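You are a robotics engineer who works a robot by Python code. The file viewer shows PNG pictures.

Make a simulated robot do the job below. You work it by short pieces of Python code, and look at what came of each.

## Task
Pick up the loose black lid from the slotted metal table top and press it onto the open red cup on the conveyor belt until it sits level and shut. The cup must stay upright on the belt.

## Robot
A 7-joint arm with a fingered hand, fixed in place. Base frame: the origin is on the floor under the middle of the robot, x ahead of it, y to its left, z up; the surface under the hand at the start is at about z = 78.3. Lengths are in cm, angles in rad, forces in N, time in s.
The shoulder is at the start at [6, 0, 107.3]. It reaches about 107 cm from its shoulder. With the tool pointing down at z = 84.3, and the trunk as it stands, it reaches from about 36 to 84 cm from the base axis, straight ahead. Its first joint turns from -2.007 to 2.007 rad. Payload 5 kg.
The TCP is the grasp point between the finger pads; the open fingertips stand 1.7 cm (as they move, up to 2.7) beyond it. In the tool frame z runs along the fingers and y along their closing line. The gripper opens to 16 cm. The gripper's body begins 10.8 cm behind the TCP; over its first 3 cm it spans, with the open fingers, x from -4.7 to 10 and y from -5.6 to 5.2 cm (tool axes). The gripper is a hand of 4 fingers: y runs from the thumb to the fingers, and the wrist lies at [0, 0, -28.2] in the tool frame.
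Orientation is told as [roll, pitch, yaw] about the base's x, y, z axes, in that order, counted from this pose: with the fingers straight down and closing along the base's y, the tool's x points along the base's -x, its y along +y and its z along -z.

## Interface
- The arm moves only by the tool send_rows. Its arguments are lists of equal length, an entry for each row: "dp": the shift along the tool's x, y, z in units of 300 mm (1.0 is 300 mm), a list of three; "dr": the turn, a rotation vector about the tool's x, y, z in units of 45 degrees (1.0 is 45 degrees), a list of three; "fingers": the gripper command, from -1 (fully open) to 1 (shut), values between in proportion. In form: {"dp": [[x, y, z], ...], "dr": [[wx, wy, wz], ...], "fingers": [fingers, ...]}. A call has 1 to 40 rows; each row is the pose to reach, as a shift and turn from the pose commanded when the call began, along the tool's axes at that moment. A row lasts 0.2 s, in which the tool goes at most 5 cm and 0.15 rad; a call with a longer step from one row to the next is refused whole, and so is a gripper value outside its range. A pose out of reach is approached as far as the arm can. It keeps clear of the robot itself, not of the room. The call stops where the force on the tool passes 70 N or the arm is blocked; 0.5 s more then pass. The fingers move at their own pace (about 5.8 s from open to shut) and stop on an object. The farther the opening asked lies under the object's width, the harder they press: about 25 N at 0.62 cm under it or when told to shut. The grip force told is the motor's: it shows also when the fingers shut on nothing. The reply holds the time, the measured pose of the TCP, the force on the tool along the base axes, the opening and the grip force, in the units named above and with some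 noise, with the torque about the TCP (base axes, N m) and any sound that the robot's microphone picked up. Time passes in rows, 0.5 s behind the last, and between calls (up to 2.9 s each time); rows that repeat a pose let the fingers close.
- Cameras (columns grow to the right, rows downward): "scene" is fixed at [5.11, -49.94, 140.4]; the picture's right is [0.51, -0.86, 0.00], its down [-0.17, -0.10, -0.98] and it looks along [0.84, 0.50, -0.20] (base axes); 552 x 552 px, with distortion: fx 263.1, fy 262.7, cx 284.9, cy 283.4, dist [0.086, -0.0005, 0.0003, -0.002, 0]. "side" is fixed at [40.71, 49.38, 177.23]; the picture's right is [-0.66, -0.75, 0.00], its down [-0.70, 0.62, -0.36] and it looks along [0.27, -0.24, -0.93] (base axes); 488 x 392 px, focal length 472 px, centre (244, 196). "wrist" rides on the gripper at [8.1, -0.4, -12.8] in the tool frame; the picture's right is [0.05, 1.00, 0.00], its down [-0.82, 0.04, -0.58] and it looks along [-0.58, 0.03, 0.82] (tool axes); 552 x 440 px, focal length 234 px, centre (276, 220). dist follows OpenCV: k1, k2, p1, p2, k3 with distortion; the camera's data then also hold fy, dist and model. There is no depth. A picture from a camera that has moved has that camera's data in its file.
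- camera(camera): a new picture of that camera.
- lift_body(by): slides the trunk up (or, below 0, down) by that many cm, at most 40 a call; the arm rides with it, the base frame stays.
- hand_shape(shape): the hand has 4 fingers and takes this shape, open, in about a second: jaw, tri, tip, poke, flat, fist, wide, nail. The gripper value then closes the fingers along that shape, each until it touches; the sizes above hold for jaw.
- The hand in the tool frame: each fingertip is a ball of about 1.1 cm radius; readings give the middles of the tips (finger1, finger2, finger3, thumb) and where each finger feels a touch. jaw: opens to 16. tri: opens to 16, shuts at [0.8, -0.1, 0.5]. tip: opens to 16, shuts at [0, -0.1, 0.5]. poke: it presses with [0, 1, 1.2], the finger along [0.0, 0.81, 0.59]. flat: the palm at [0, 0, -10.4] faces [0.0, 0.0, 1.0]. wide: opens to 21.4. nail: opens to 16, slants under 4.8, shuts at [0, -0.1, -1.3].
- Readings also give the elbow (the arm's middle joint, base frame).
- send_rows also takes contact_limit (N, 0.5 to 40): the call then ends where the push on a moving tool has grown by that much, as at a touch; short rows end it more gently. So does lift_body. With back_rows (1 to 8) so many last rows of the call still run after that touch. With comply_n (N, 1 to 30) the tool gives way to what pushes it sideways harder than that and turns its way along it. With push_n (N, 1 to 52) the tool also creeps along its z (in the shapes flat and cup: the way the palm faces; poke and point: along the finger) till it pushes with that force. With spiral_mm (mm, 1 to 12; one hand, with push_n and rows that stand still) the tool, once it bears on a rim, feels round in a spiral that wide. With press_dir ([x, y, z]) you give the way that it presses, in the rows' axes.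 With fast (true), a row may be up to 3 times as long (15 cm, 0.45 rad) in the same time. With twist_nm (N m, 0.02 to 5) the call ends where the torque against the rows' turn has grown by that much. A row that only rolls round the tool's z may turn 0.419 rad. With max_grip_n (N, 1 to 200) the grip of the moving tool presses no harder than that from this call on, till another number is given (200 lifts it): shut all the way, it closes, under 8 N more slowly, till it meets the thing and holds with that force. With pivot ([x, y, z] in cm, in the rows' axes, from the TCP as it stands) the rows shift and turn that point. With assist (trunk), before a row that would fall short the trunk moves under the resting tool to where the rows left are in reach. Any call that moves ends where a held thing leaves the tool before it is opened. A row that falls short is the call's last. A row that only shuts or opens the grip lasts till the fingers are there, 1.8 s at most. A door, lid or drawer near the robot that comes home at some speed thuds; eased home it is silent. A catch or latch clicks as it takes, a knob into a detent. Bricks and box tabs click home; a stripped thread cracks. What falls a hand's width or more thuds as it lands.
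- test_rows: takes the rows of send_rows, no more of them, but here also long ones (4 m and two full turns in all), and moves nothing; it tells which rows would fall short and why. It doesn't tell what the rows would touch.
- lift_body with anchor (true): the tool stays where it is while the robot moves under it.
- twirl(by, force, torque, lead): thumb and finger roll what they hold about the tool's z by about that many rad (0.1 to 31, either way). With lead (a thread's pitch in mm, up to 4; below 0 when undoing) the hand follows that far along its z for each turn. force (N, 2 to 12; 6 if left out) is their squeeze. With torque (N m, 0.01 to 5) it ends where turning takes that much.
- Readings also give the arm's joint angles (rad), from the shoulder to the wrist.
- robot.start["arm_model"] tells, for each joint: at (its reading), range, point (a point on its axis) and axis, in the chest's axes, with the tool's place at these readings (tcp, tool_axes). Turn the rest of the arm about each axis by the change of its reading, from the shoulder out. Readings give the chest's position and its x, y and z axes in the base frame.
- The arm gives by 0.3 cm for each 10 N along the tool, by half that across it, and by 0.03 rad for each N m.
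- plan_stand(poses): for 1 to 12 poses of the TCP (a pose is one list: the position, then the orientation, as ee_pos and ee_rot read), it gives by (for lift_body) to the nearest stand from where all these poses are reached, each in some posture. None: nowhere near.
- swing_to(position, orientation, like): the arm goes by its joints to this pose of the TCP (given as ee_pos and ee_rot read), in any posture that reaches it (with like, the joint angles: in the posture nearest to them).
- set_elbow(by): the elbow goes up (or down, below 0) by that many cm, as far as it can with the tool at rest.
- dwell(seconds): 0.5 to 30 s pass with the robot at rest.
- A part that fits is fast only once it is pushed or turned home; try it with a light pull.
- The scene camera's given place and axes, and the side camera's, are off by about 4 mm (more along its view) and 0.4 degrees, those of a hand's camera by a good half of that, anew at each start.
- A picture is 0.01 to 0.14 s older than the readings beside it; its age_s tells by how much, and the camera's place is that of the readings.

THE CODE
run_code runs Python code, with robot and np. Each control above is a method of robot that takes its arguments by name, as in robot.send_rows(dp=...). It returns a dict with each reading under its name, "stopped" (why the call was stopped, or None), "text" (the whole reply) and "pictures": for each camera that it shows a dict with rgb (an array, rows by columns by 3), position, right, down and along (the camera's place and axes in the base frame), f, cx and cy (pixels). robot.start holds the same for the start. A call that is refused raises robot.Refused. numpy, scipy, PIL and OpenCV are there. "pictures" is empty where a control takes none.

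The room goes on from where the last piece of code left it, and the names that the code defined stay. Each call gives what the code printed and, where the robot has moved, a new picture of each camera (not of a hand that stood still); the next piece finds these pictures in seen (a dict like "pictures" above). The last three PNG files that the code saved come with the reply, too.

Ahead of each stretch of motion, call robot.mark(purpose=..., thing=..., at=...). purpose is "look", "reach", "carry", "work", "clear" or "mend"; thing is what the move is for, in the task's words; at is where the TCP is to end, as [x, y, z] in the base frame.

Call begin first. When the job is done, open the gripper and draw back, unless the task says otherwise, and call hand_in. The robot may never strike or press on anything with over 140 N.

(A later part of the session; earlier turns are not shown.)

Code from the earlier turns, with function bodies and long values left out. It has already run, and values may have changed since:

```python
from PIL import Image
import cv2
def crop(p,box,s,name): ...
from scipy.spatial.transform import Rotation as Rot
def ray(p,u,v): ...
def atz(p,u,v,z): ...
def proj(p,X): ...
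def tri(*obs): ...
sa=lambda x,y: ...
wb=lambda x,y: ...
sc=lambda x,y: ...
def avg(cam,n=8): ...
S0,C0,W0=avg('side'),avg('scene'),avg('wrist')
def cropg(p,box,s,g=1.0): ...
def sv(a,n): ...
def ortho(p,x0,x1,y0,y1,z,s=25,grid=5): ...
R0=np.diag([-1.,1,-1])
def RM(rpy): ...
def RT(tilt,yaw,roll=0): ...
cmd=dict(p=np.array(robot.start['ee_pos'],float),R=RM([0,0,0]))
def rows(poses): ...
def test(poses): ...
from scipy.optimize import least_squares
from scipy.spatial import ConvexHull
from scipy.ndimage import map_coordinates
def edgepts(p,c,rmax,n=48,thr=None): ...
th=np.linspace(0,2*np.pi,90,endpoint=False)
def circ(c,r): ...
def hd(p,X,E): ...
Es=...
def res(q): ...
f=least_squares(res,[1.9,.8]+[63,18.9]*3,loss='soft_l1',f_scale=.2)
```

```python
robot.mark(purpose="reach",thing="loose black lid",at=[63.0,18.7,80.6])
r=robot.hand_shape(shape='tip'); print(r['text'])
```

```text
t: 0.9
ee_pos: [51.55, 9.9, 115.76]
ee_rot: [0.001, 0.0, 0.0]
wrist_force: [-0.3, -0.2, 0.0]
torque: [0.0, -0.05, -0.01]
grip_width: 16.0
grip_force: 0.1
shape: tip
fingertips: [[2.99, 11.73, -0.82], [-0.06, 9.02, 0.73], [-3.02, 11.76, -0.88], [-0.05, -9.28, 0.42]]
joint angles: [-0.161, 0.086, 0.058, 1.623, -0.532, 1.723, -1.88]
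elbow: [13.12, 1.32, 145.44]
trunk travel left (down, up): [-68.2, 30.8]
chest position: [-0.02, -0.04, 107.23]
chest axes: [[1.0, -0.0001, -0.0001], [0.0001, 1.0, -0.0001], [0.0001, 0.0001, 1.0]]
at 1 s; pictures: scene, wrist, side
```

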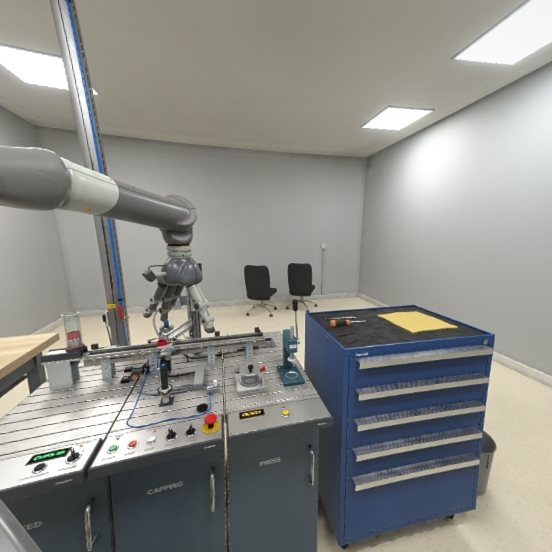

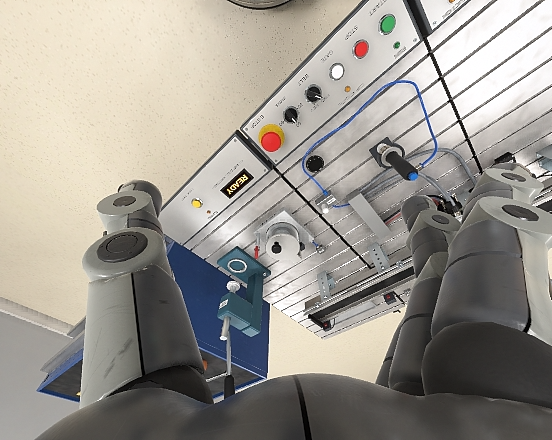

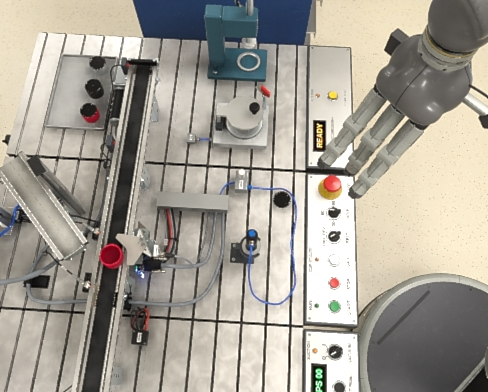

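```python
def ss(t): t=np.clip(t,0,1); return t*t*(3-2*t)
last=None
def send(poses,fingers,**kw):
    global last
    dp,dr=rows(poses)
    if np.isscalar(fingers): fingers=[fingers]*len(dp)
    r=robot.send_rows(dp=dp,dr=dr,fingers=[float(f) for f in fingers],**kw); last=r
    if r['stopped'] or 'push_n' in kw:
        cmd['p']=np.array(r['ee_pos'],float); cmd['R']=poses[-1][1]
    else:
        cmd['p']=np.array(poses[-1][0],float); cmd['R']=poses[-1][1]
    print(r['text']); return r
TILT=21; YAW=54
lid=np.array([63.0,18.9,79.45])
p0=cmd['p'].copy(); p1=lid-RT(TILT,YAW)@np.array([0,-.1,1.2])+[0,0,5.0]
N=19; path=[]
for i in range(1,N+1):
    t=i/N; a=ss(t/.75); p=p0+(p1-p0)*np.array([ss(t/.85),ss(t/.85),ss(t)])
    path.append((p,RT(TILT*a,YAW*a)))
mind=99
for p,R in path:
    for q in ([3,11.75,-.85],[-3,11.75,-.85],[-3,9,-5]):
        X=p+R@q; d=np.hypot(np.linalg.norm(X[:2]-[58.4,32]),max(0,X[2]-94)); mind=min(mind,d)
print('least distance to pen axis',mind,p1)
assert mind>5
robot.mark(purpose="reach",thing="loose black lid",at=p1.round(1).tolist())
r=send(path,[-1+1.3*min(1,(i+1)/16) for i in range(N)])
```

```text
least distance to pen axis 5.843956812815153 [62.66632623 18.61086761 85.57029651]
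t: 5.2
ee_pos: [62.81, 18.64, 85.59]
ee_rot: [-0.003, -0.363, 0.947]
wrist_force: [0.2, 0.3, 0.1]
torque: [0.01, -0.01, 0.01]
grip_width: 5.48
grip_force: 0.0
shape: tip
fingertips: [[3.01, 12.53, -1.49], [-0.01, 3.83, 0.67], [-3.04, 12.46, -1.49], [-0.04, -4.02, 0.33]]
joint angles: [0.016, 0.545, 0.269, 1.887, 0.099, 0.541, -2.655]
elbow: [29.24, 0.69, 138.43]
joints allow a turn about the tool's z of: [6.283, -1.222]
trunk travel left (down, up): [-68.2, 30.8]
chest position: [-0.02, -0.04, 107.23]
chest axes: [[1.0, 0.0, -0.0001], [0.0, 1.0, -0.0001], [0.0001, 0.0001, 1.0]]
at 5 s; pictures: scene, wrist, side
```

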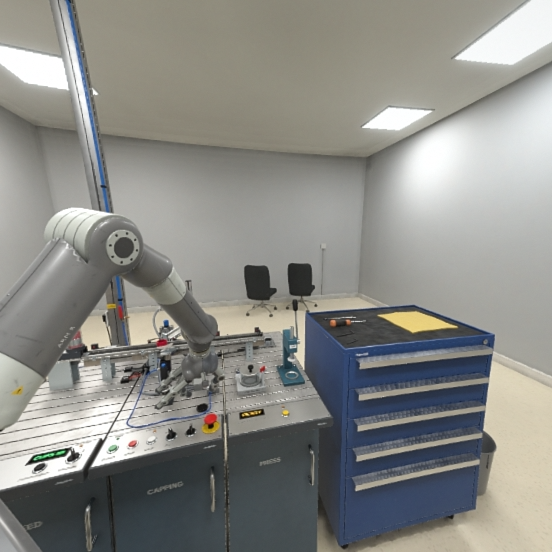

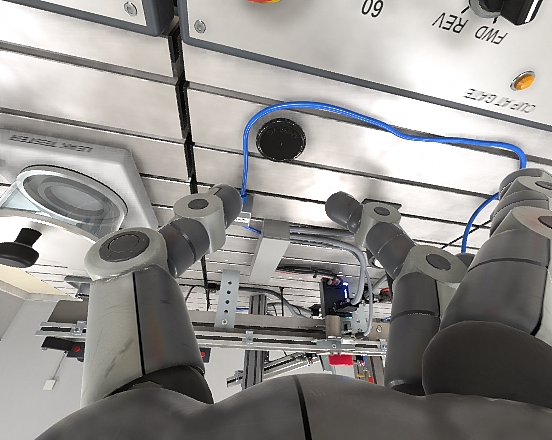

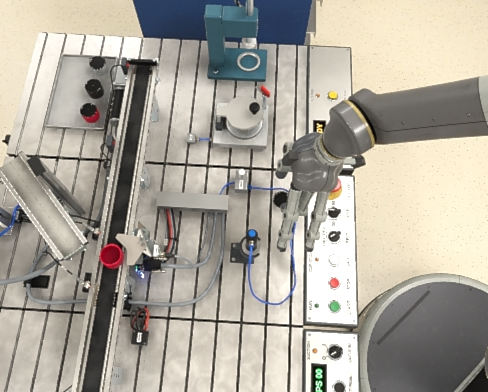

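```python
W1=avg('wrist'); r1=r
sv(cropg(W1,(236,92,326,172),13,.5)[::-1,::-1].copy(),'a.png')
sv(cropg(W1,(170,90,410,270),5,.8)[::-1,::-1].copy(),'b.png')
sv(cropg(W1,(300,320,390,385),12,.8)[::-1,::-1].copy(),'c.png')
Rm=RM(r['ee_rot']); pm=np.array(r['ee_pos'])
for q in r['fingertips']: print((pm+Rm@q).round(2),proj(W1,pm+Rm@q).round(1))
print(W1['position'])
```

```text
[50.69 23.26 85.88] [[512.1 185.6]]
[59.85 21.08 84.96] [[332.  205.6]]
[54.05 27.81 88.03] [[455.3 265.4]]
[66.16 16.41 85.31] [[213.5 203.6]]
[56.    8.64 94.66]
at 5 s; pictures: a.png, b.png, c.png
```

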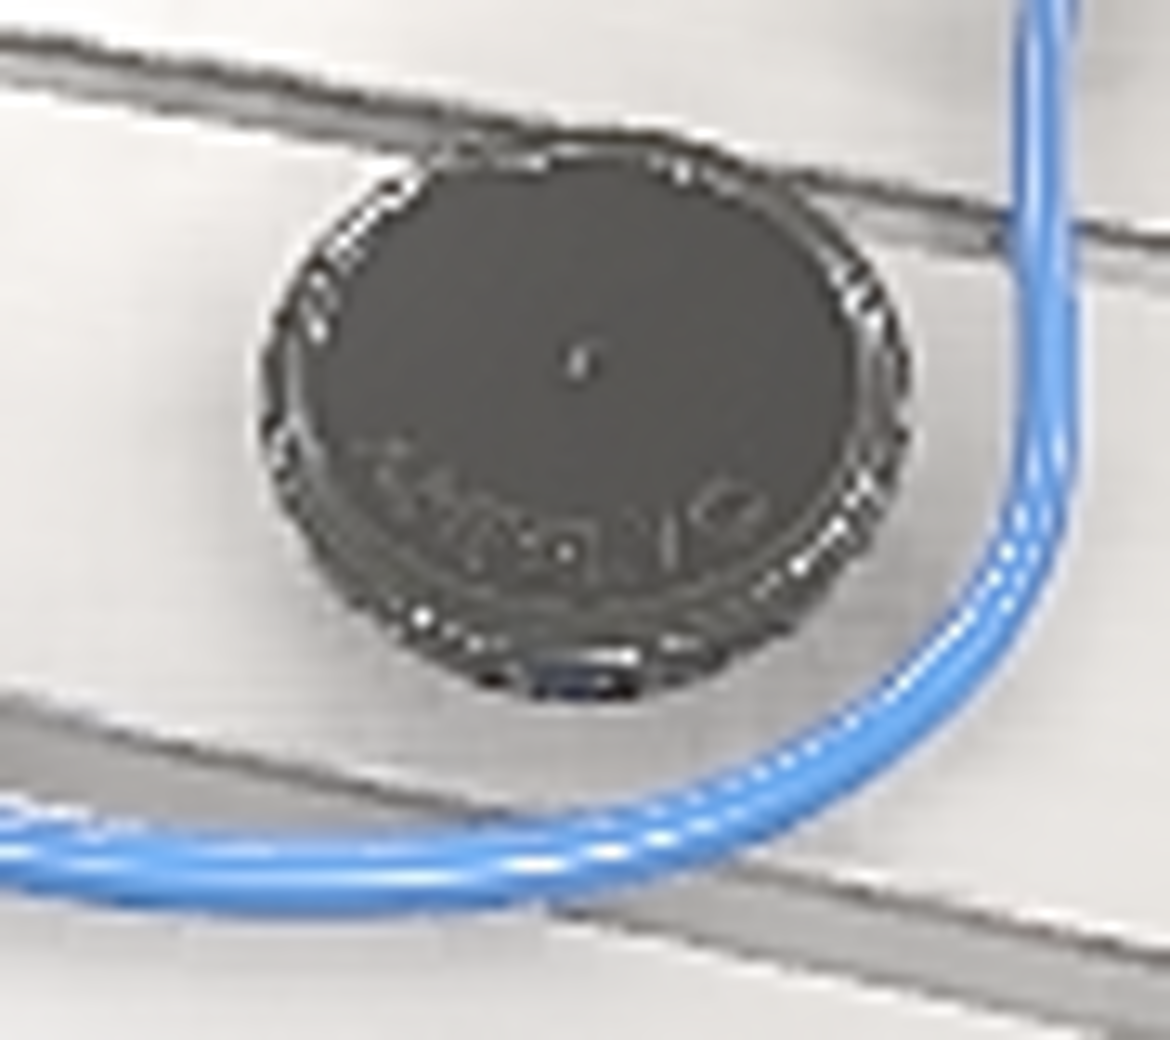

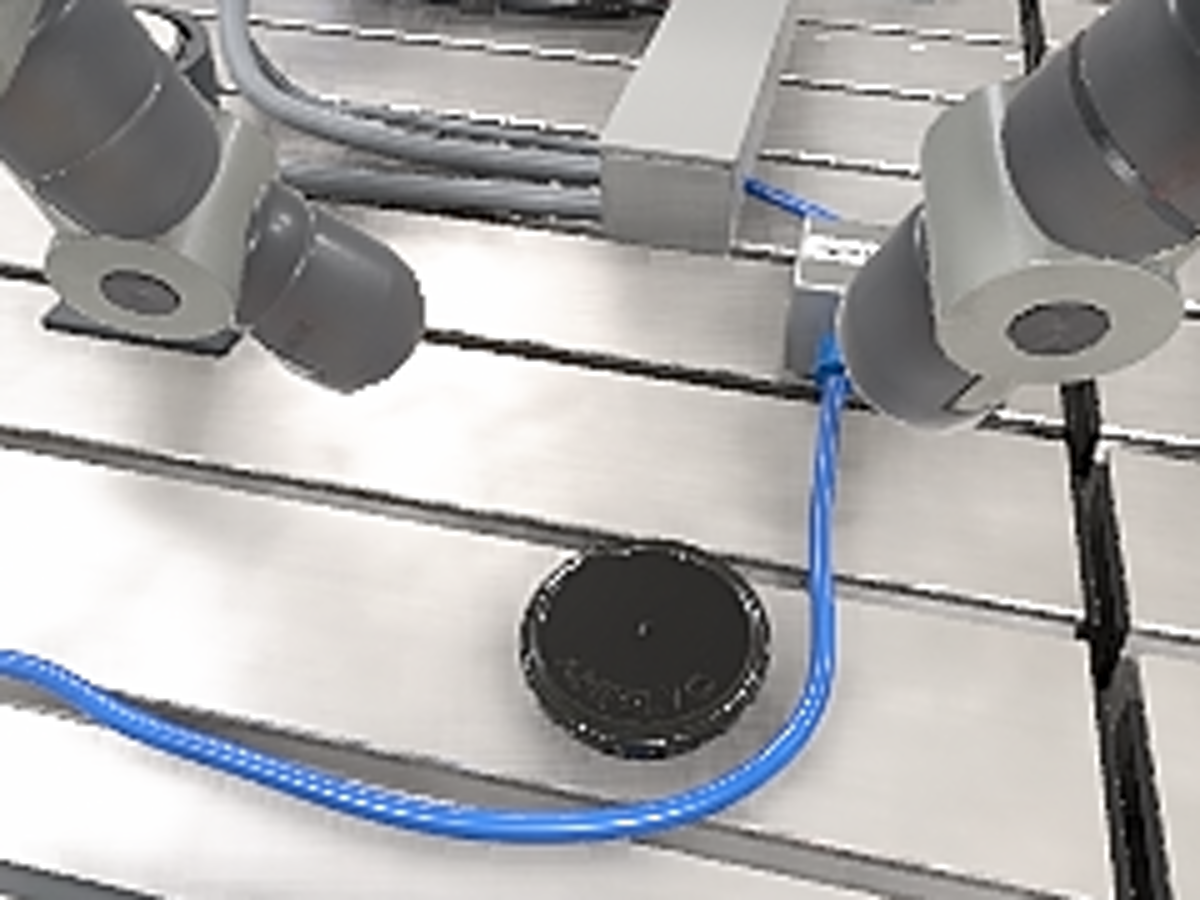

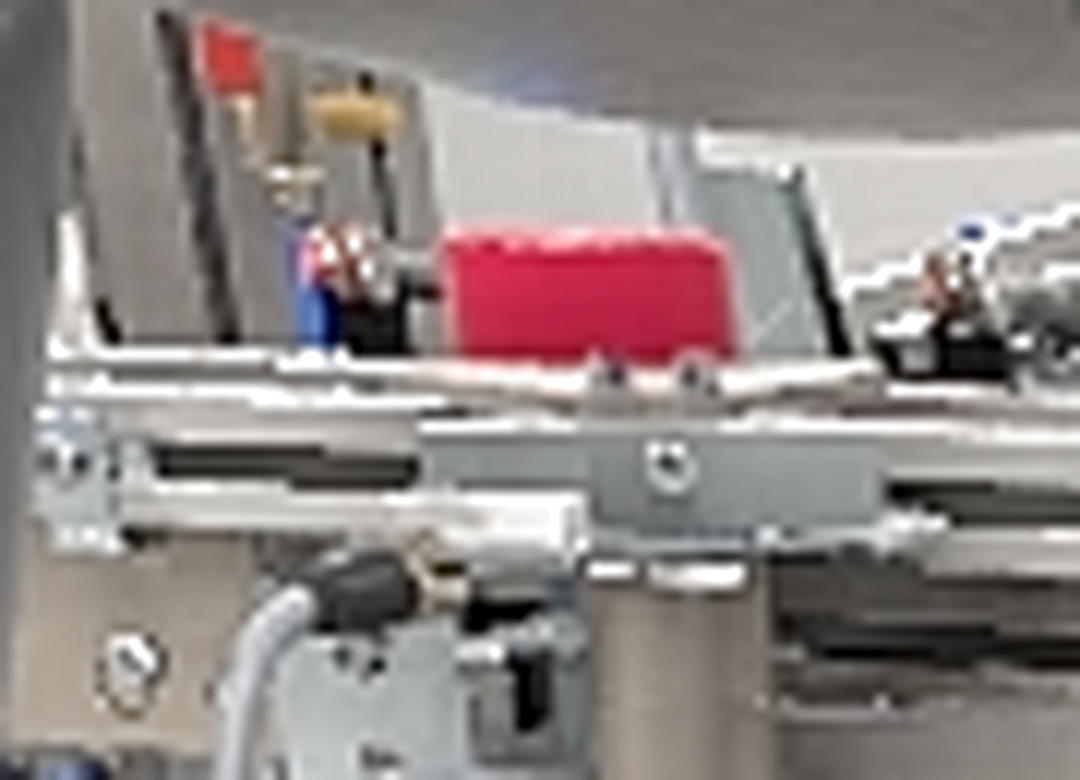

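```python
sv(cropg(W1,(110,0,552,240),3,1.3),'a.png')
sv(cropg(W0,(235,75,365,215),9,1.0),'b.png')
sv(cropg(S0,(225,150,345,280),9,2.0),'c.png')
u,v=326-582/13-.5,172-360/13-.5
print(u,v,tri((W1,u,v),(W0,293+450/20-.5,142+465/20-.5)),tri((W1,u,v),(S0,260+452/20-.5,178+428/20-.5)))
for z in [78.8,79,79.2,79.4]: print(atz(W1,u,v,z))
```

```text
280.7307692307692 143.80769230769232 (array([63.25, 19.43, 78.28]), [0.3, 0.3]) (array([62.64, 18.63, 79.41]), [0.19, 0.19])
[62.70269274 19.0349185  78.8       ]
[62.6181695  18.90383503 79.        ]
[62.53364627 18.77275157 79.2       ]
[62.44912303 18.64166811 79.4       ]
at 5 s; pictures: a.png, b.png, c.png
```

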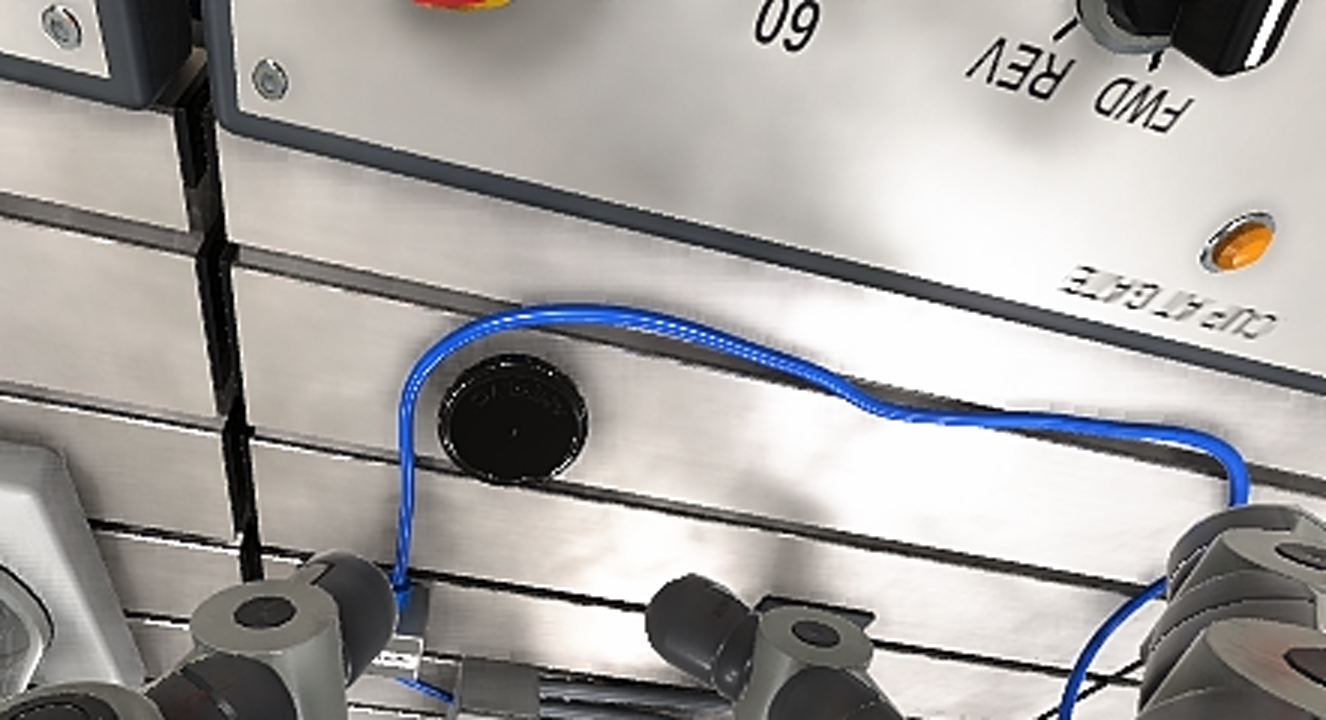

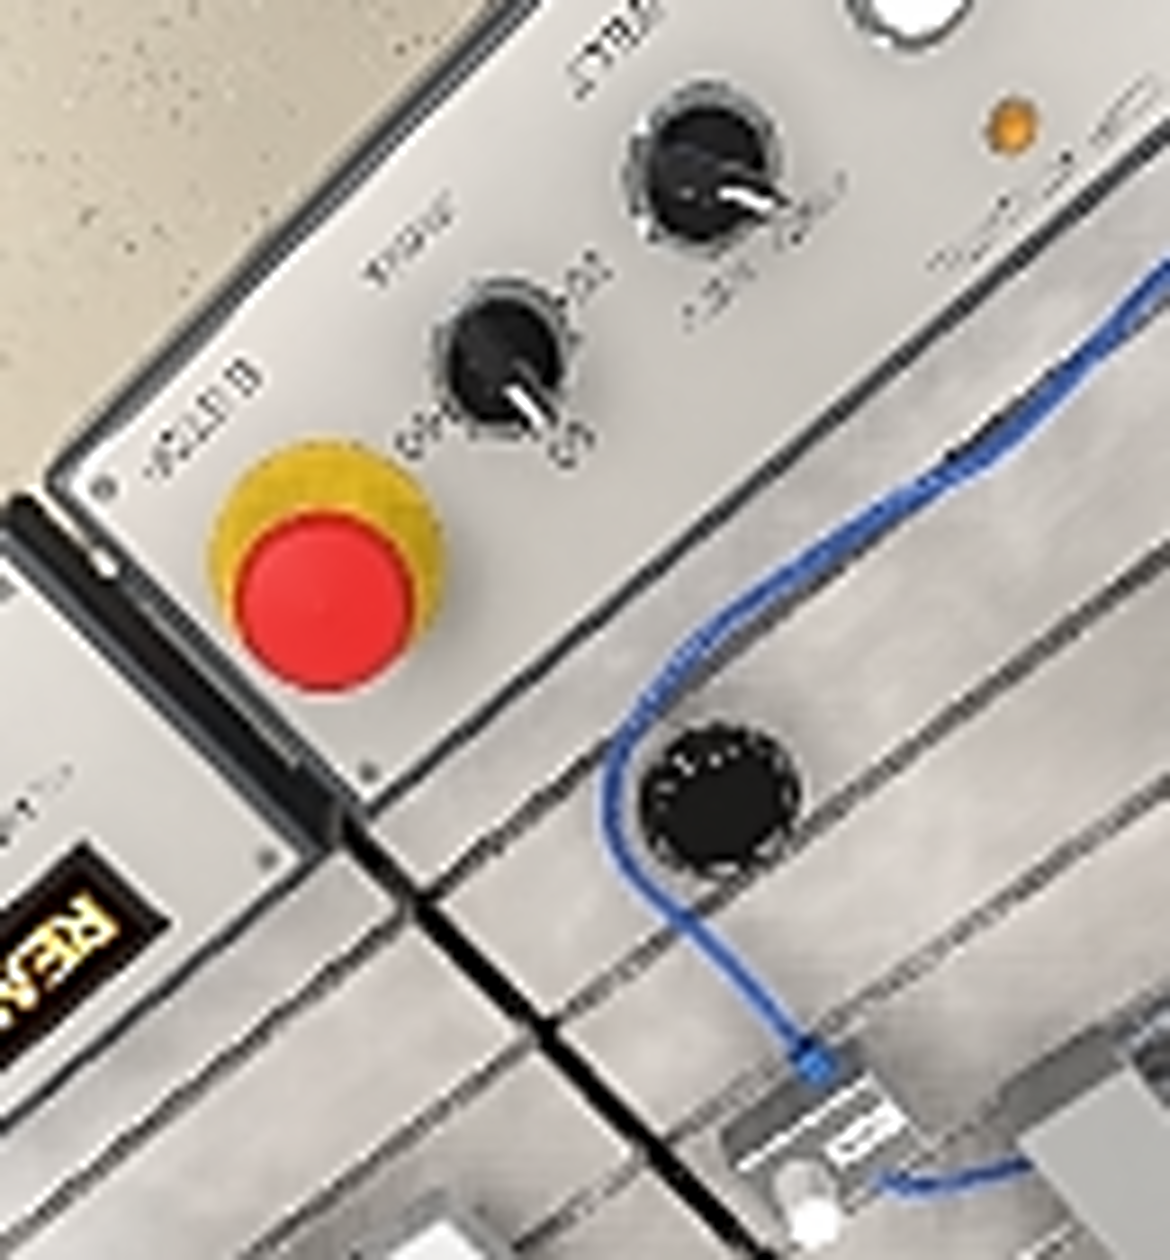

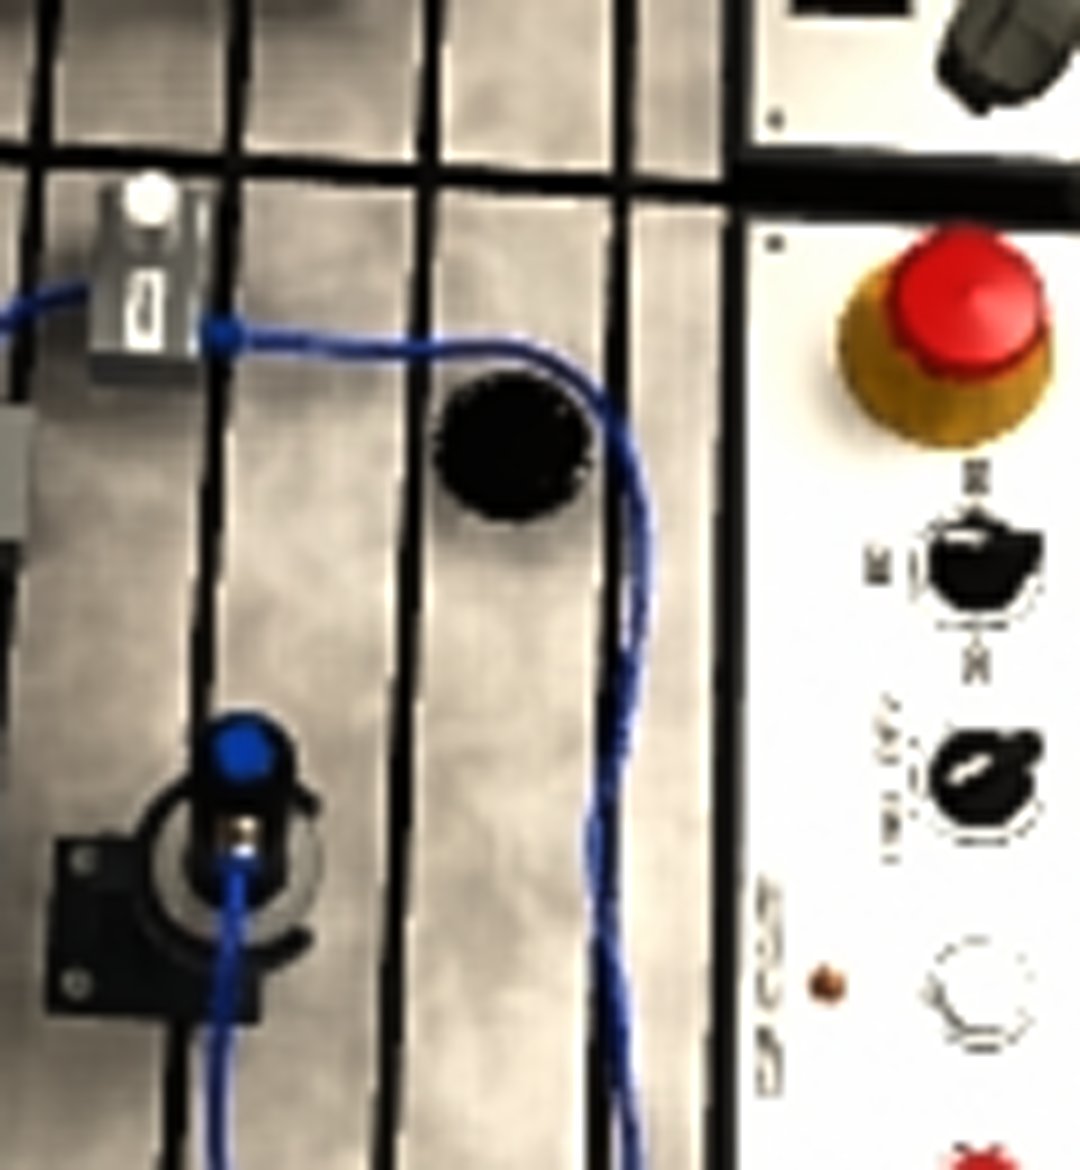

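```python
def adj(p,e):
    A=np.stack([p['right'],p['down'],p['along']],1); U,_,Vt=np.linalg.svd(A); A=U@Vt
    B=A@Rot.from_rotvec(e[3:]).as_matrix(); q=dict(p)
    q['position']=np.array(p['position'])+A@e[:3]; q['right'],q['down'],q['along']=B.T; return q
CAM={'S':(S0,0),'C':(C0,1),'W0':(W0,2),'W1':(W1,2)}
w1=lambda x,y,s=.6:('W1',110+x/3,y/3,s)
w1b=lambda x,y,s=.6:('W1',410-x/5,270-y/5,s)
w1c=lambda x,y,s=.6:('W1',390-x/12,385-y/12,s)
w0=lambda x,y,s=.4:('W0',235+x/9,75+y/9,s)
w0b=lambda x,y,s=.5:('W0',230+x/4,70+y/4,s)
s0=lambda x,y,s=.4:('S',225+x/9,150+y/9,s)
s0a=lambda x,y,s=.5:('S',x/4,130+y/4,s)
s0c=lambda x,y,s=.4:('S',80+x/12,220+y/12,s)
c0=lambda x,y,s=.5:('C',40+x/5,280+y/5,s)
PT={
'screw1':[w1(270,79),w0(368,772),s0(775,243)],
'screw2':[w1(62,26),w0(267,859),s0(776,120)],
'led':[w1(1243,245,1),w0(1013,128),s0(827,984),c0(572,754)],
'60':[w1(787,24,1),w0(572,446,.6),s0(879,564,.6)],
'lid':[('W1',326-582/13,172-360/13,.4),('W0',293+450/20,142+465/20,.7),('S',260+452/20,178+428/20,.4),c0(811,636,.7)],
'estop':[s0(966,299),w0(324,601),c0(853,689)],
'pen':[s0(243,749),w0b(731,426),c0(618,427)],
'knob':[s0(150,198),w0(813,1222),c0(876,508)],
'gate':[s0(984,992),w0b(428,10),c0(557,795)],
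'cup':[s0c(372,415),('C',142+316/16,322+312/16,.5),w1c(583,240)],
'ductA':[w1b(600,146),w0b(520,490),s0a(912,320,.7)],
'ductB':[w1b(738,160),w0b(474,524),s0a(915,263,.7)],
'sens1':[s0c(95,785,.7),w1c(335,258,1),('C',142+118/16,322+305/16,1)],
'sens2':[s0c(205,140,.7),w1c(948,285,1),('C',142+507/16,322+265/16,1)],
't1':[w1(234,264,1),w0(440,900,.7),s0(606,198,.7)],
't2':[w1(248,437,1),w0(562,1022,.7),s0(412,187,.7)],
}
KN=[]
ft=np.array(r1['fingertips']); Rm=RM(r1['ee_rot']); pm=np.array(r1['ee_pos'])
KN.append((pm+Rm@ft[1],('W1',341.2,207.8,1.5))); KN.append((pm+Rm@ft[3],('W1',222.6,203.4,1.5)))
SIG=np.array([[.4,.4,.7]+[.007]*3,[.4,.4,.7]+[.007]*3,[.25,.25,.35]+[.004]*3])
def BA(off=0,usekn=True,table=True,show=True):
    names=list(PT); X0=[tri(*[(CAM[o[0]][0],o[1],o[2]) for o in PT[n]])[0] for n in names]
    def res(q):
        E=q[:18].reshape(3,6); X=q[18:].reshape(-1,3); cams={k:adj(p,E[i]) for k,(p,i) in CAM.items()}
        o=[(E/SIG).ravel()]
        for n,x in zip(names,X):
            for c,u,v,s in PT[n]: o.append((proj(cams[c],x)[0]-[u+off,v+off])/s)
            if table and n in('t1','t2'): o.append([(x[2]-78.3)/.15])
        if usekn:
            for x,(c,u,v,s) in KN: o.append((proj(cams[c],x)[0]-[u+off,v+off])/s)
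        return np.concatenate(o)
    f=least_squares(res,np.r_[np.zeros(18),np.ravel(X0)],loss='soft_l1',f_scale=2,x_scale='jac')
    E=f.x[:18].reshape(3,6); X=dict(zip(names,f.x[18:].reshape(-1,3)))
    sd=np.sqrt(np.diag(np.linalg.inv(f.jac.T@f.jac)))
    print('cost',round(f.cost,1)); print(E.round(4))
    for i,n in enumerate(names):
        if show or n in('lid','cup','t1','screw1'): print(n,X[n].round(2),sd[18+3*i:21+3*i].round(2))
    return E,X
BA(0,False,False,False);BA(-.5,True,True,False);E,X=BA(0)
```

```text
cost 11.2
[[-4.800e-02 -1.107e-01  4.688e-01  1.100e-03  3.000e-04 -1.700e-03]
 [ 4.420e-02  3.320e-02  1.180e-02  1.600e-03  1.100e-03 -1.100e-03]
 [-4.978e-01 -3.040e-02  2.417e-01  2.400e-03 -3.900e-03 -1.100e-03]]
screw1 [62.63  9.88 79.22] [0.16 0.16 0.36]
lid [62.96 18.43 79.35] [0.14 0.17 0.29]
cup [72.85 53.46 92.29] [0.16 0.24 0.28]
t1 [66.46 11.88 78.07] [0.2  0.18 0.4 ]
cost 12.1
[[-4.200e-03 -7.870e-02  4.484e-01  1.200e-03  2.000e-03 -7.000e-04]
 [ 7.460e-02  4.210e-02 -5.820e-02  8.000e-04  2.700e-03 -1.800e-03]
 [-4.956e-01 -8.600e-03  1.007e-01  2.000e-04 -3.600e-03 -1.500e-03]]
screw1 [62.58  9.79 79.38] [0.12 0.11 0.24]
lid [62.92 18.33 79.45] [0.09 0.12 0.15]
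cup [72.82 53.33 92.41] [0.14 0.19 0.13]
t1 [66.37 11.77 78.28] [0.12 0.12 0.13]
cost 12.2
[[-0.0366 -0.0945  0.4393  0.0021  0.001  -0.0011]
 [ 0.0544  0.022  -0.045   0.0021  0.0014 -0.0014]
 [-0.5149 -0.0192  0.1317  0.0017 -0.0051 -0.0018]]
screw1 [62.61  9.79 79.34] [0.12 0.11 0.24]
screw2 [65.03  7.39 79.29] [0.15 0.12 0.25]
led [48.25 22.15 79.6 ] [0.08 0.1  0.13]
60 [54.88 13.88 79.47] [0.09 0.11 0.21]
lid [62.94 18.34 79.44] [0.09 0.12 0.15]
estop [57.78  8.58 82.37] [0.12 0.12 0.22]
pen [58.57 31.58 93.68] [0.1  0.12 0.17]
knob [72.67 21.74 82.86] [0.14 0.13 0.22]
gate [45.74 19.65 79.88] [0.1  0.12 0.21]
cup [72.84 53.36 92.38] [0.14 0.19 0.13]
ductA [68.55 29.27 81.16] [0.11 0.15 0.15]
ductB [70.92 27.07 81.19] [0.13 0.16 0.15]
sens1 [71.18 59.81 91.82] [0.17 0.23 0.18]
sens2 [78.3  52.79 91.84] [0.18 0.23 0.18]
t1 [66.39 11.77 78.27] [0.12 0.12 0.14]
t2 [69.92 15.21 78.26] [0.14 0.13 0.13]
at 5 s; pictures: none, as the robot has not moved
```

```python
def ix(p):  # camera for array-index coordinates
    q=dict(p); q['cx']=p['cx']-.5; q['cy']=p['cy']-.5; return q
W1a=adj(W1,E[2]); W0a=adj(W0,E[2]); Sa=adj(S0,E[0]); Ca=adj(C0,E[1])
sil=np.array([(258,395),(270,470),(300,540),(350,605),(420,662),(500,695),(590,704),(680,690),(750,660),(820,608),(870,540),(902,460),(913,385),(895,300),(850,228),(280,305),(320,235)])
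Ep=np.stack([326-sil[:,0]/13,172-sil[:,1]/13],1)
L=X['lid']
def res(q): return hd(W1a,np.vstack([circ([L[0]+q[2]*-.81,L[1]+q[2]*.59,q[1]],q[0]),circ([L[0]+q[2]*-.81,L[1]+q[2]*.59,q[3]],q[0])]),Ep)
f=least_squares(res,[1.9,78.9,0,79.2]); print(f.x.round(2),f.fun.round(1))
inn=np.array([(300,390),(330,480),(420,570),(590,606),(750,560),(840,460),(862,370),(820,250),(700,175),(540,165),(410,195),(320,300)])
Q=np.array([atz(W1a,326-x/13,172-y/13,L[2]) for x,y in inn]); print(np.linalg.norm(Q[:,:2]-L[:2],axis=1).round(2))
ims=[]
for p in (W1a,W0a,Sa):
    im=ortho(ix(p),48,72,12,30,78.5,s=40,grid=2)
    for a in (144,324):
        for rr in (3.0,3.9):
            c=L[:2]+rr*np.array([np.cos(np.radians(a)),np.sin(np.radians(a))]); cv2.circle(im,(int((c[0]-48)*40),int((30-c[1])*40)),44,(255,0,255),1)
    ims.append(im)
for im,n in zip(ims,'abc'): sv(im,n+'.png')
```

```text
[ 1.930e+00  7.899e+01 -3.000e-02  7.944e+01] [ 0.5  0.1 -0.4 -0.4  0.1  0.4  0.3  0.1 -0.1 -0.3 -0.5 -0.   0.3  0.1
  0.1 -0.2 -0.1]
[1.68 1.67 1.69 1.65 1.66 1.66 1.68 1.7  1.61 1.53 1.66 1.66]
at 5 s; pictures: a.png, b.png, c.png
```

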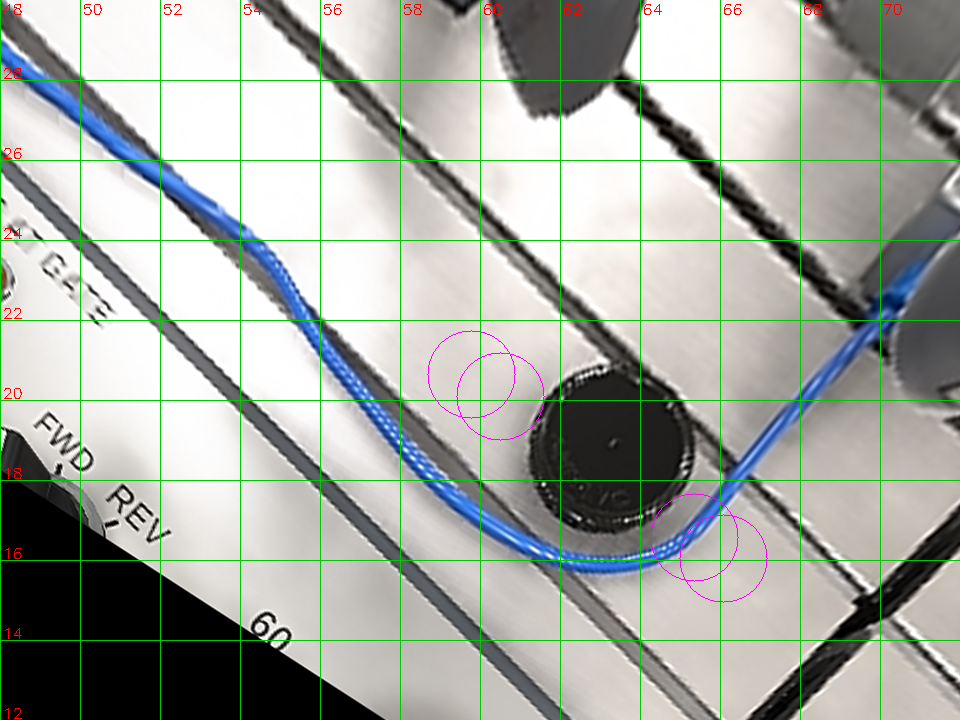

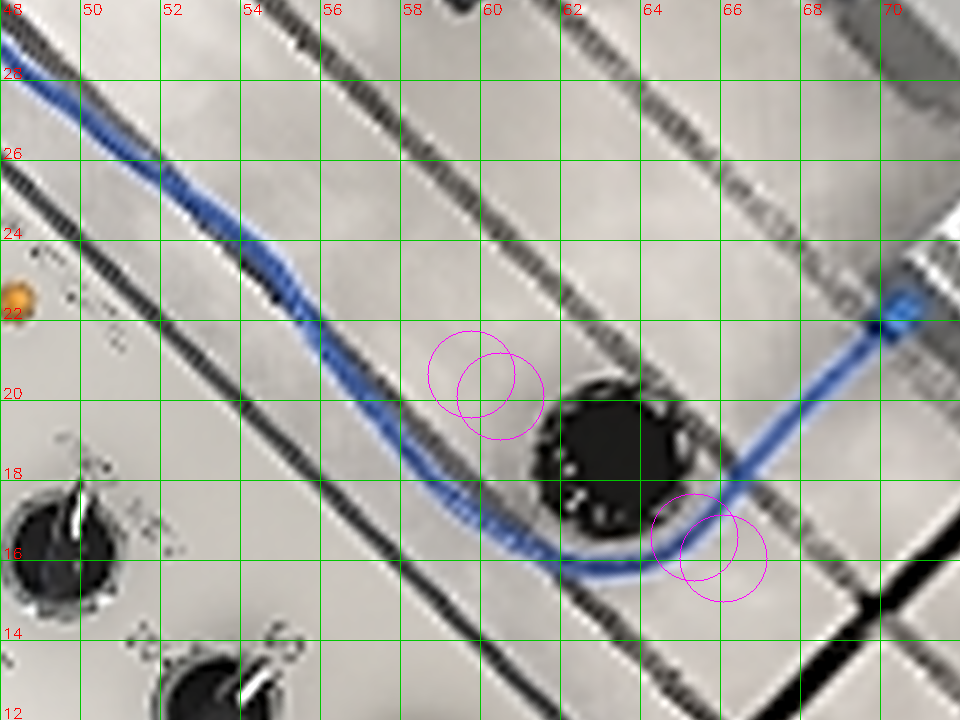

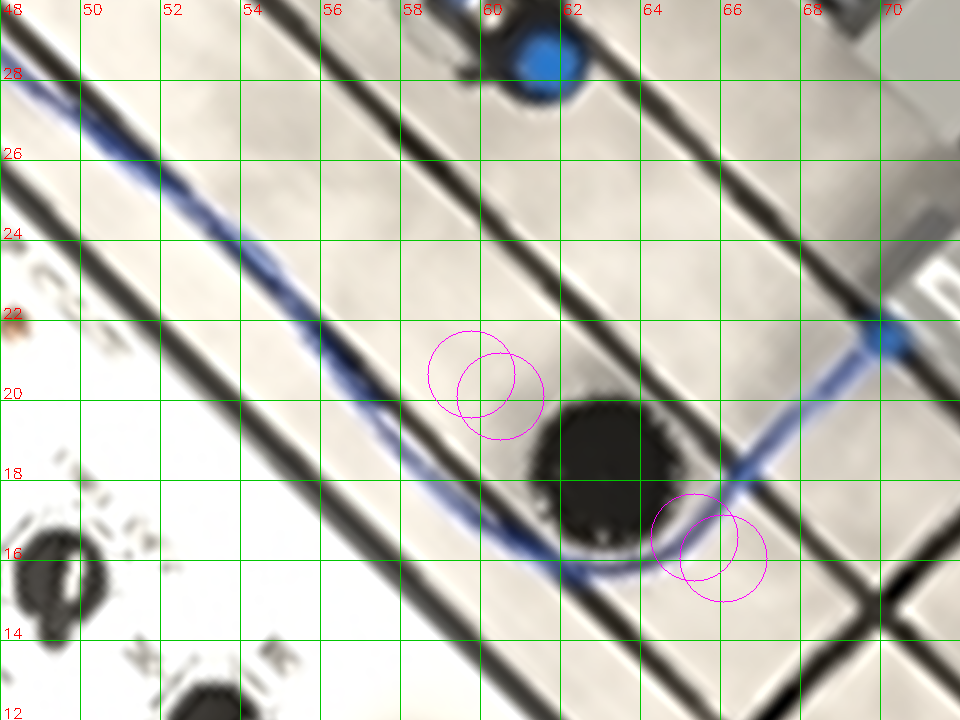

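```python
ROLL=1.5
Rg=RT(TILT,YAW,ROLL)
pg=np.array([L[0],L[1],0])-Rg@np.array([0,0,.5]); pg[2]=78.3+.08+1.1-(Rg@np.array([0,3.05,.67]))[2]
pg[:2]-=[.07,.02]
for q in ([0,3.05,.67],[0,-3.2,.33],[3,12.5,-1.5],[-3,12.5,-1.5]): print((pg+Rg@q).round(2))
p0=cmd['p'].copy(); N=8
path=[(p0+(pg-p0)*np.array([ss(i/N/.6),ss(i/N/.6),np.sin(i/N*np.pi/2)]),RT(TILT,YAW,ROLL*ss(i/N/.6))) for i in range(1,N+1)]
robot.mark(purpose="reach",thing="loose black lid",at=pg.round(1).tolist())
r=send(path,.3,contact_limit=3)
W2=avg('wrist'); r2=r
sv(cropg(W2,(180,140,380,280),6,.7)[::-1,::-1].copy(),'b.png')
```

```text
[60.42 20.14 79.48]
[65.45 16.41 79.64]
[50.67 22.69 80.66]
[53.96 27.22 82.81]
t: 8.3
ee_pos: [62.84, 18.2, 80.32]
ee_rot: [0.023, -0.364, 0.943]
wrist_force: [0.0, 0.0, 0.9]
torque: [-0.01, -0.07, -0.01]
grip_width: 5.58
grip_force: 0.1
shape: tip
fingertips: [[3.01, 12.53, -1.49], [-0.01, 3.83, 0.67], [-3.04, 12.46, -1.49], [-0.04, -4.02, 0.33]]
touch: [-, -, -, [0.83, -4.53, 1.8]]
joint angles: [0.072, 0.656, 0.319, 1.88, 0.093, 0.452, -2.655]
elbow: [32.33, -0.81, 135.59]
joints allow a turn about the tool's z of: [6.283, -1.222]
trunk travel left (down, up): [-68.1, 30.9]
chest position: [-0.03, -0.04, 107.18]
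chest axes: [[1.0, 0.0, 0.0], [0.0, 1.0, -0.0001], [0.0, 0.0001, 1.0]]
stopped in row 8: the force on the tool changed by as much as was asked; the commanded pose now lies on the row's line, as far along as the tool got
at 8 s; pictures: scene, wrist, side, b.png
```

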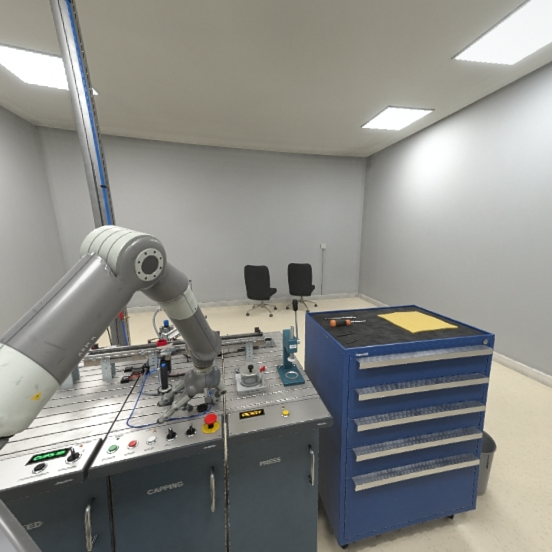

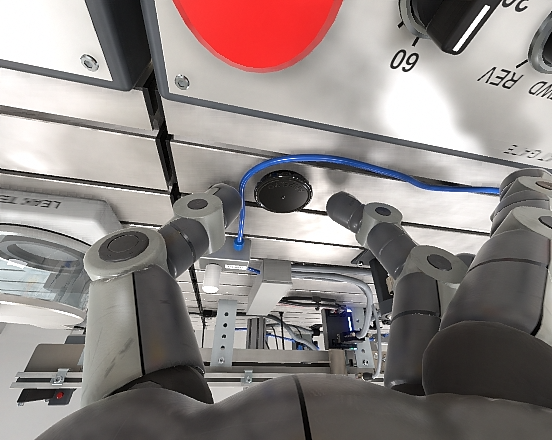

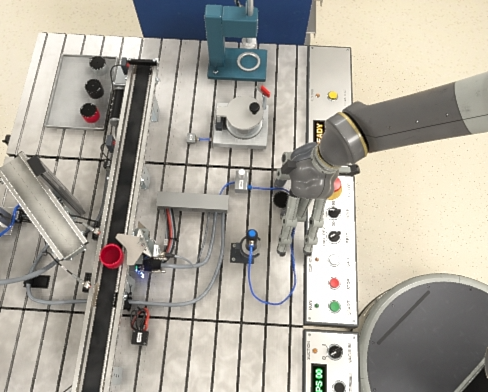

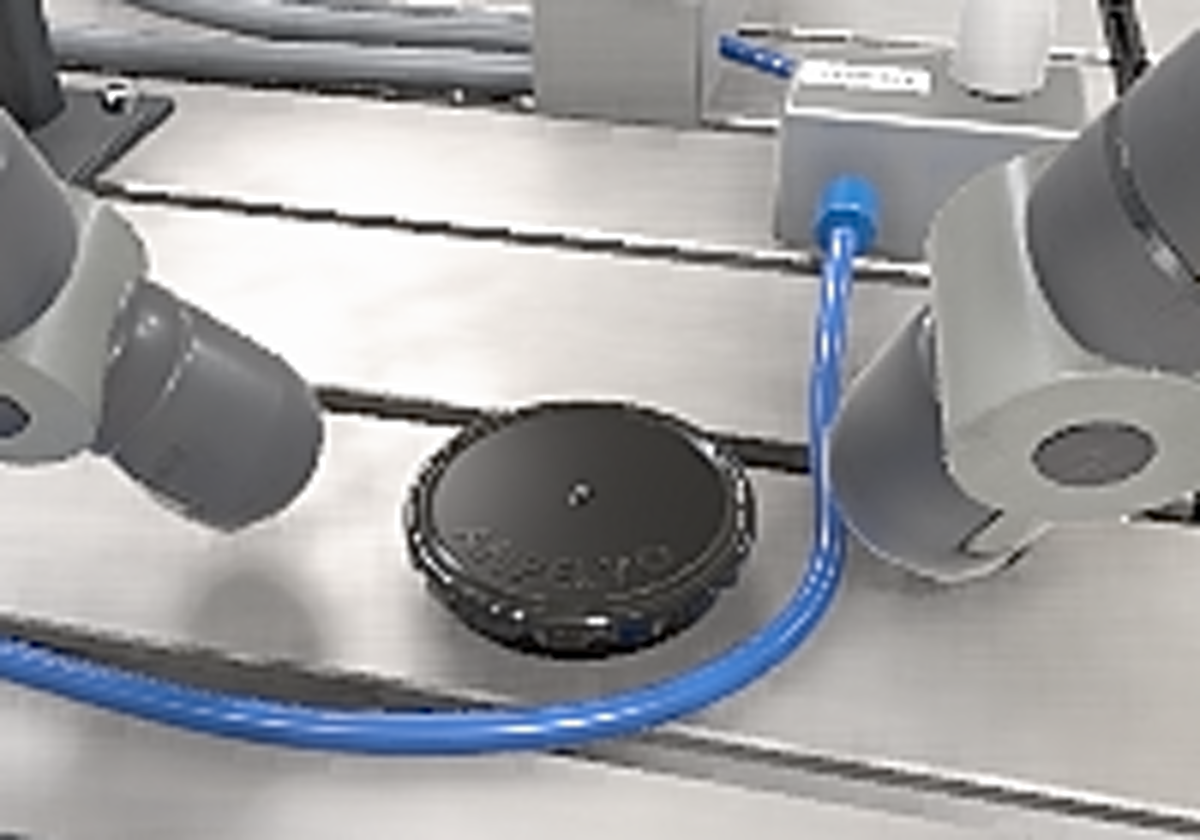

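```python
CAM['W2']=(W2,2)
w2b=lambda x,y,s=.6:('W2',380-x/6,280-y/6,s)
PT['lid'].append(w2b(580,494,.4))
sv(cropg(W2,(60,30,460,330),3,1.2),'a.png')
E,X=BA(0,show=False); L=X['lid']
Rm=RM(r2['ee_rot']); pm=np.array(r2['ee_pos'])
print('lid in tool',(Rm.T@(L-pm)).round(2))
ft=np.array(r2['fingertips']); a,b=pm+Rm@ft[1],pm+Rm@ft[3]; print(a,b,pm+Rm@[.83,-4.53,1.8])
hv=np.array([np.cos(np.radians(YAW)),np.sin(np.radians(YAW)),0]); print('ahead of lid',(a-L)@hv,(b-L)@hv)
sv(cropg(W2,(243,160,323,225),15,.5)[::-1,::-1].copy(),'b.png')
```

```text
cost 13.1
[[-0.0225 -0.0813  0.39    0.0022  0.0009 -0.0017]
 [ 0.0775  0.0232 -0.094   0.0023  0.0012 -0.0018]
 [-0.4972 -0.0233  0.0999  0.0016 -0.0056 -0.0028]]
screw1 [62.61  9.77 79.33] [0.12 0.11 0.24]
lid [62.97 18.33 79.39] [0.09 0.12 0.12]
cup [72.82 53.38 92.38] [0.13 0.19 0.13]
t1 [66.39 11.76 78.27] [0.12 0.12 0.14]
lid in tool [ 0.16 -0.05  0.93]
[59.85577551 20.63323531 79.77993509] [66.19675483 15.99583253 79.93954926] [66.41427833 15.4850559  78.24553309]
ahead of lid 0.02870253587363801 0.004099004162179871
at 8 s; pictures: a.png, b.png
```

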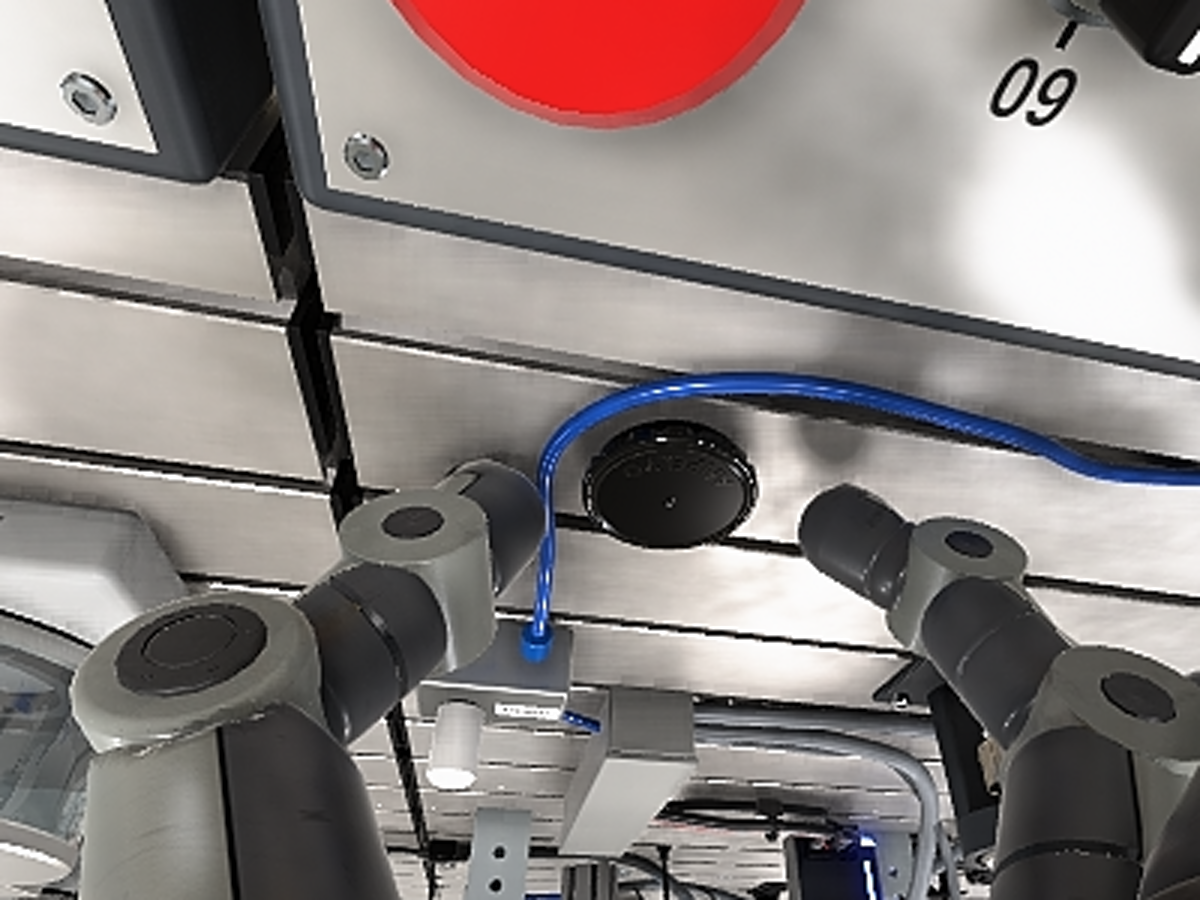

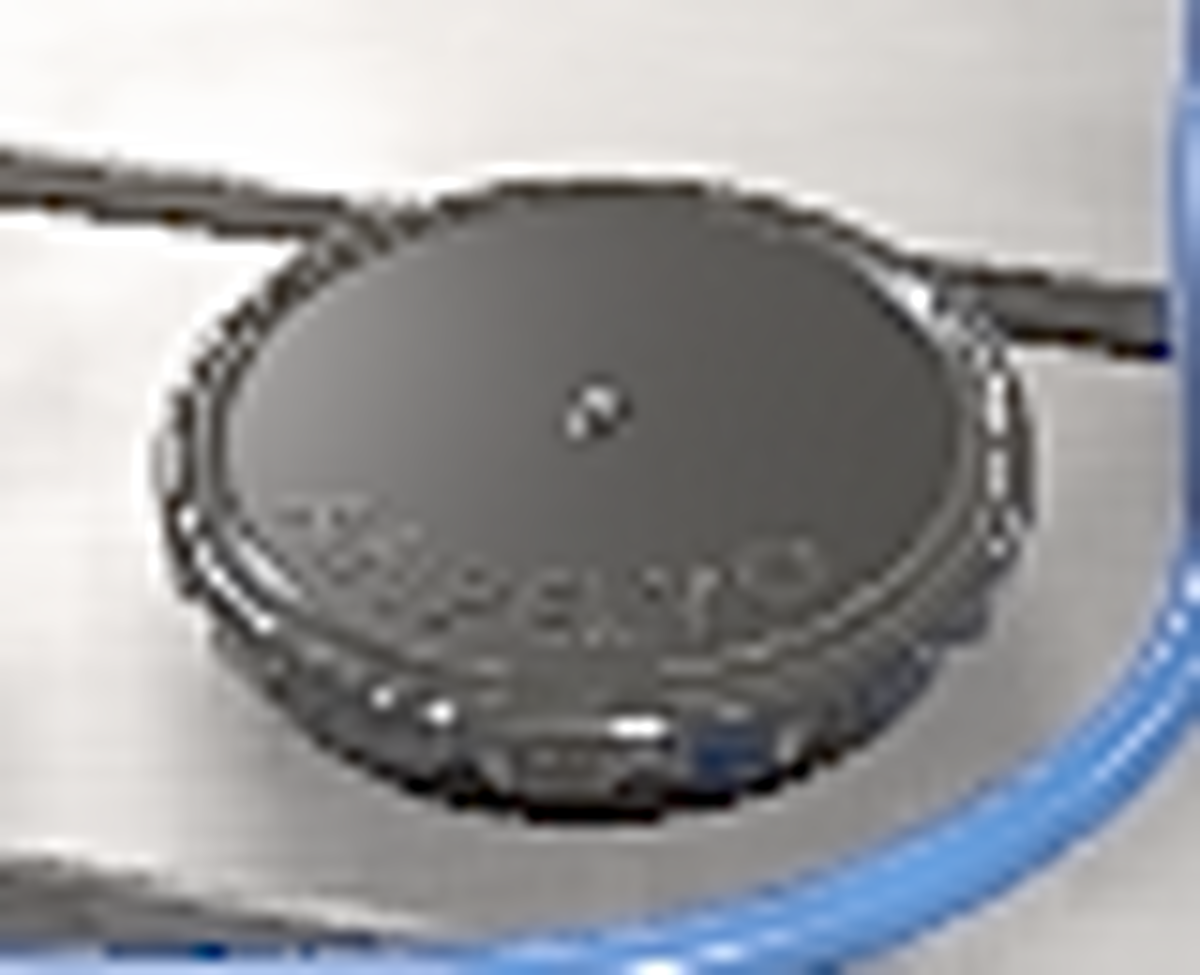

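```python
cmd['p']=np.array([pg[0],pg[1],r2['ee_pos'][2]])
r=send([(cmd['p'].copy(),cmd['R'])]*2,1.0,max_grip_n=5)
W3=avg('wrist',4); r3=r
sv(cropg(W3,(180,140,380,280),6,.7)[::-1,::-1].copy(),'b.png')
```

```text
t: 10.4
ee_pos: [62.73, 18.33, 80.6]
ee_rot: [0.024, -0.368, 0.944]
wrist_force: [-0.5, 1.3, 5.8]
mean force: [0.1, 0.05, 2.3]
torque: [0.03, 0.05, -0.04]
grip_width: 2.54
grip_force: 5.1
shape: tip
fingertips: [[3.04, 10.85, -0.3], [0.02, 1.99, 0.49], [-2.9, 10.68, -0.24], [-0.03, -2.25, 0.34]]
touch: [[3.76, 10.8, 0.36], [0.45, 1.8, 1.57], -, [0.37, -2.22, 1.32]]
joint angles: [0.073, 0.654, 0.321, 1.88, 0.093, 0.456, -2.656]
elbow: [32.55, -0.87, 135.48]
joints allow a turn about the tool's z of: [6.283, -1.222]
trunk travel left (down, up): [-68.1, 30.9]
chest position: [-0.06, -0.05, 107.18]
chest axes: [[1.0, 0.0001, 0.0003], [-0.0001, 1.0, 0.0], [-0.0003, 0.0, 1.0]]
at 10 s; pictures: scene, wrist, side, b.png
```

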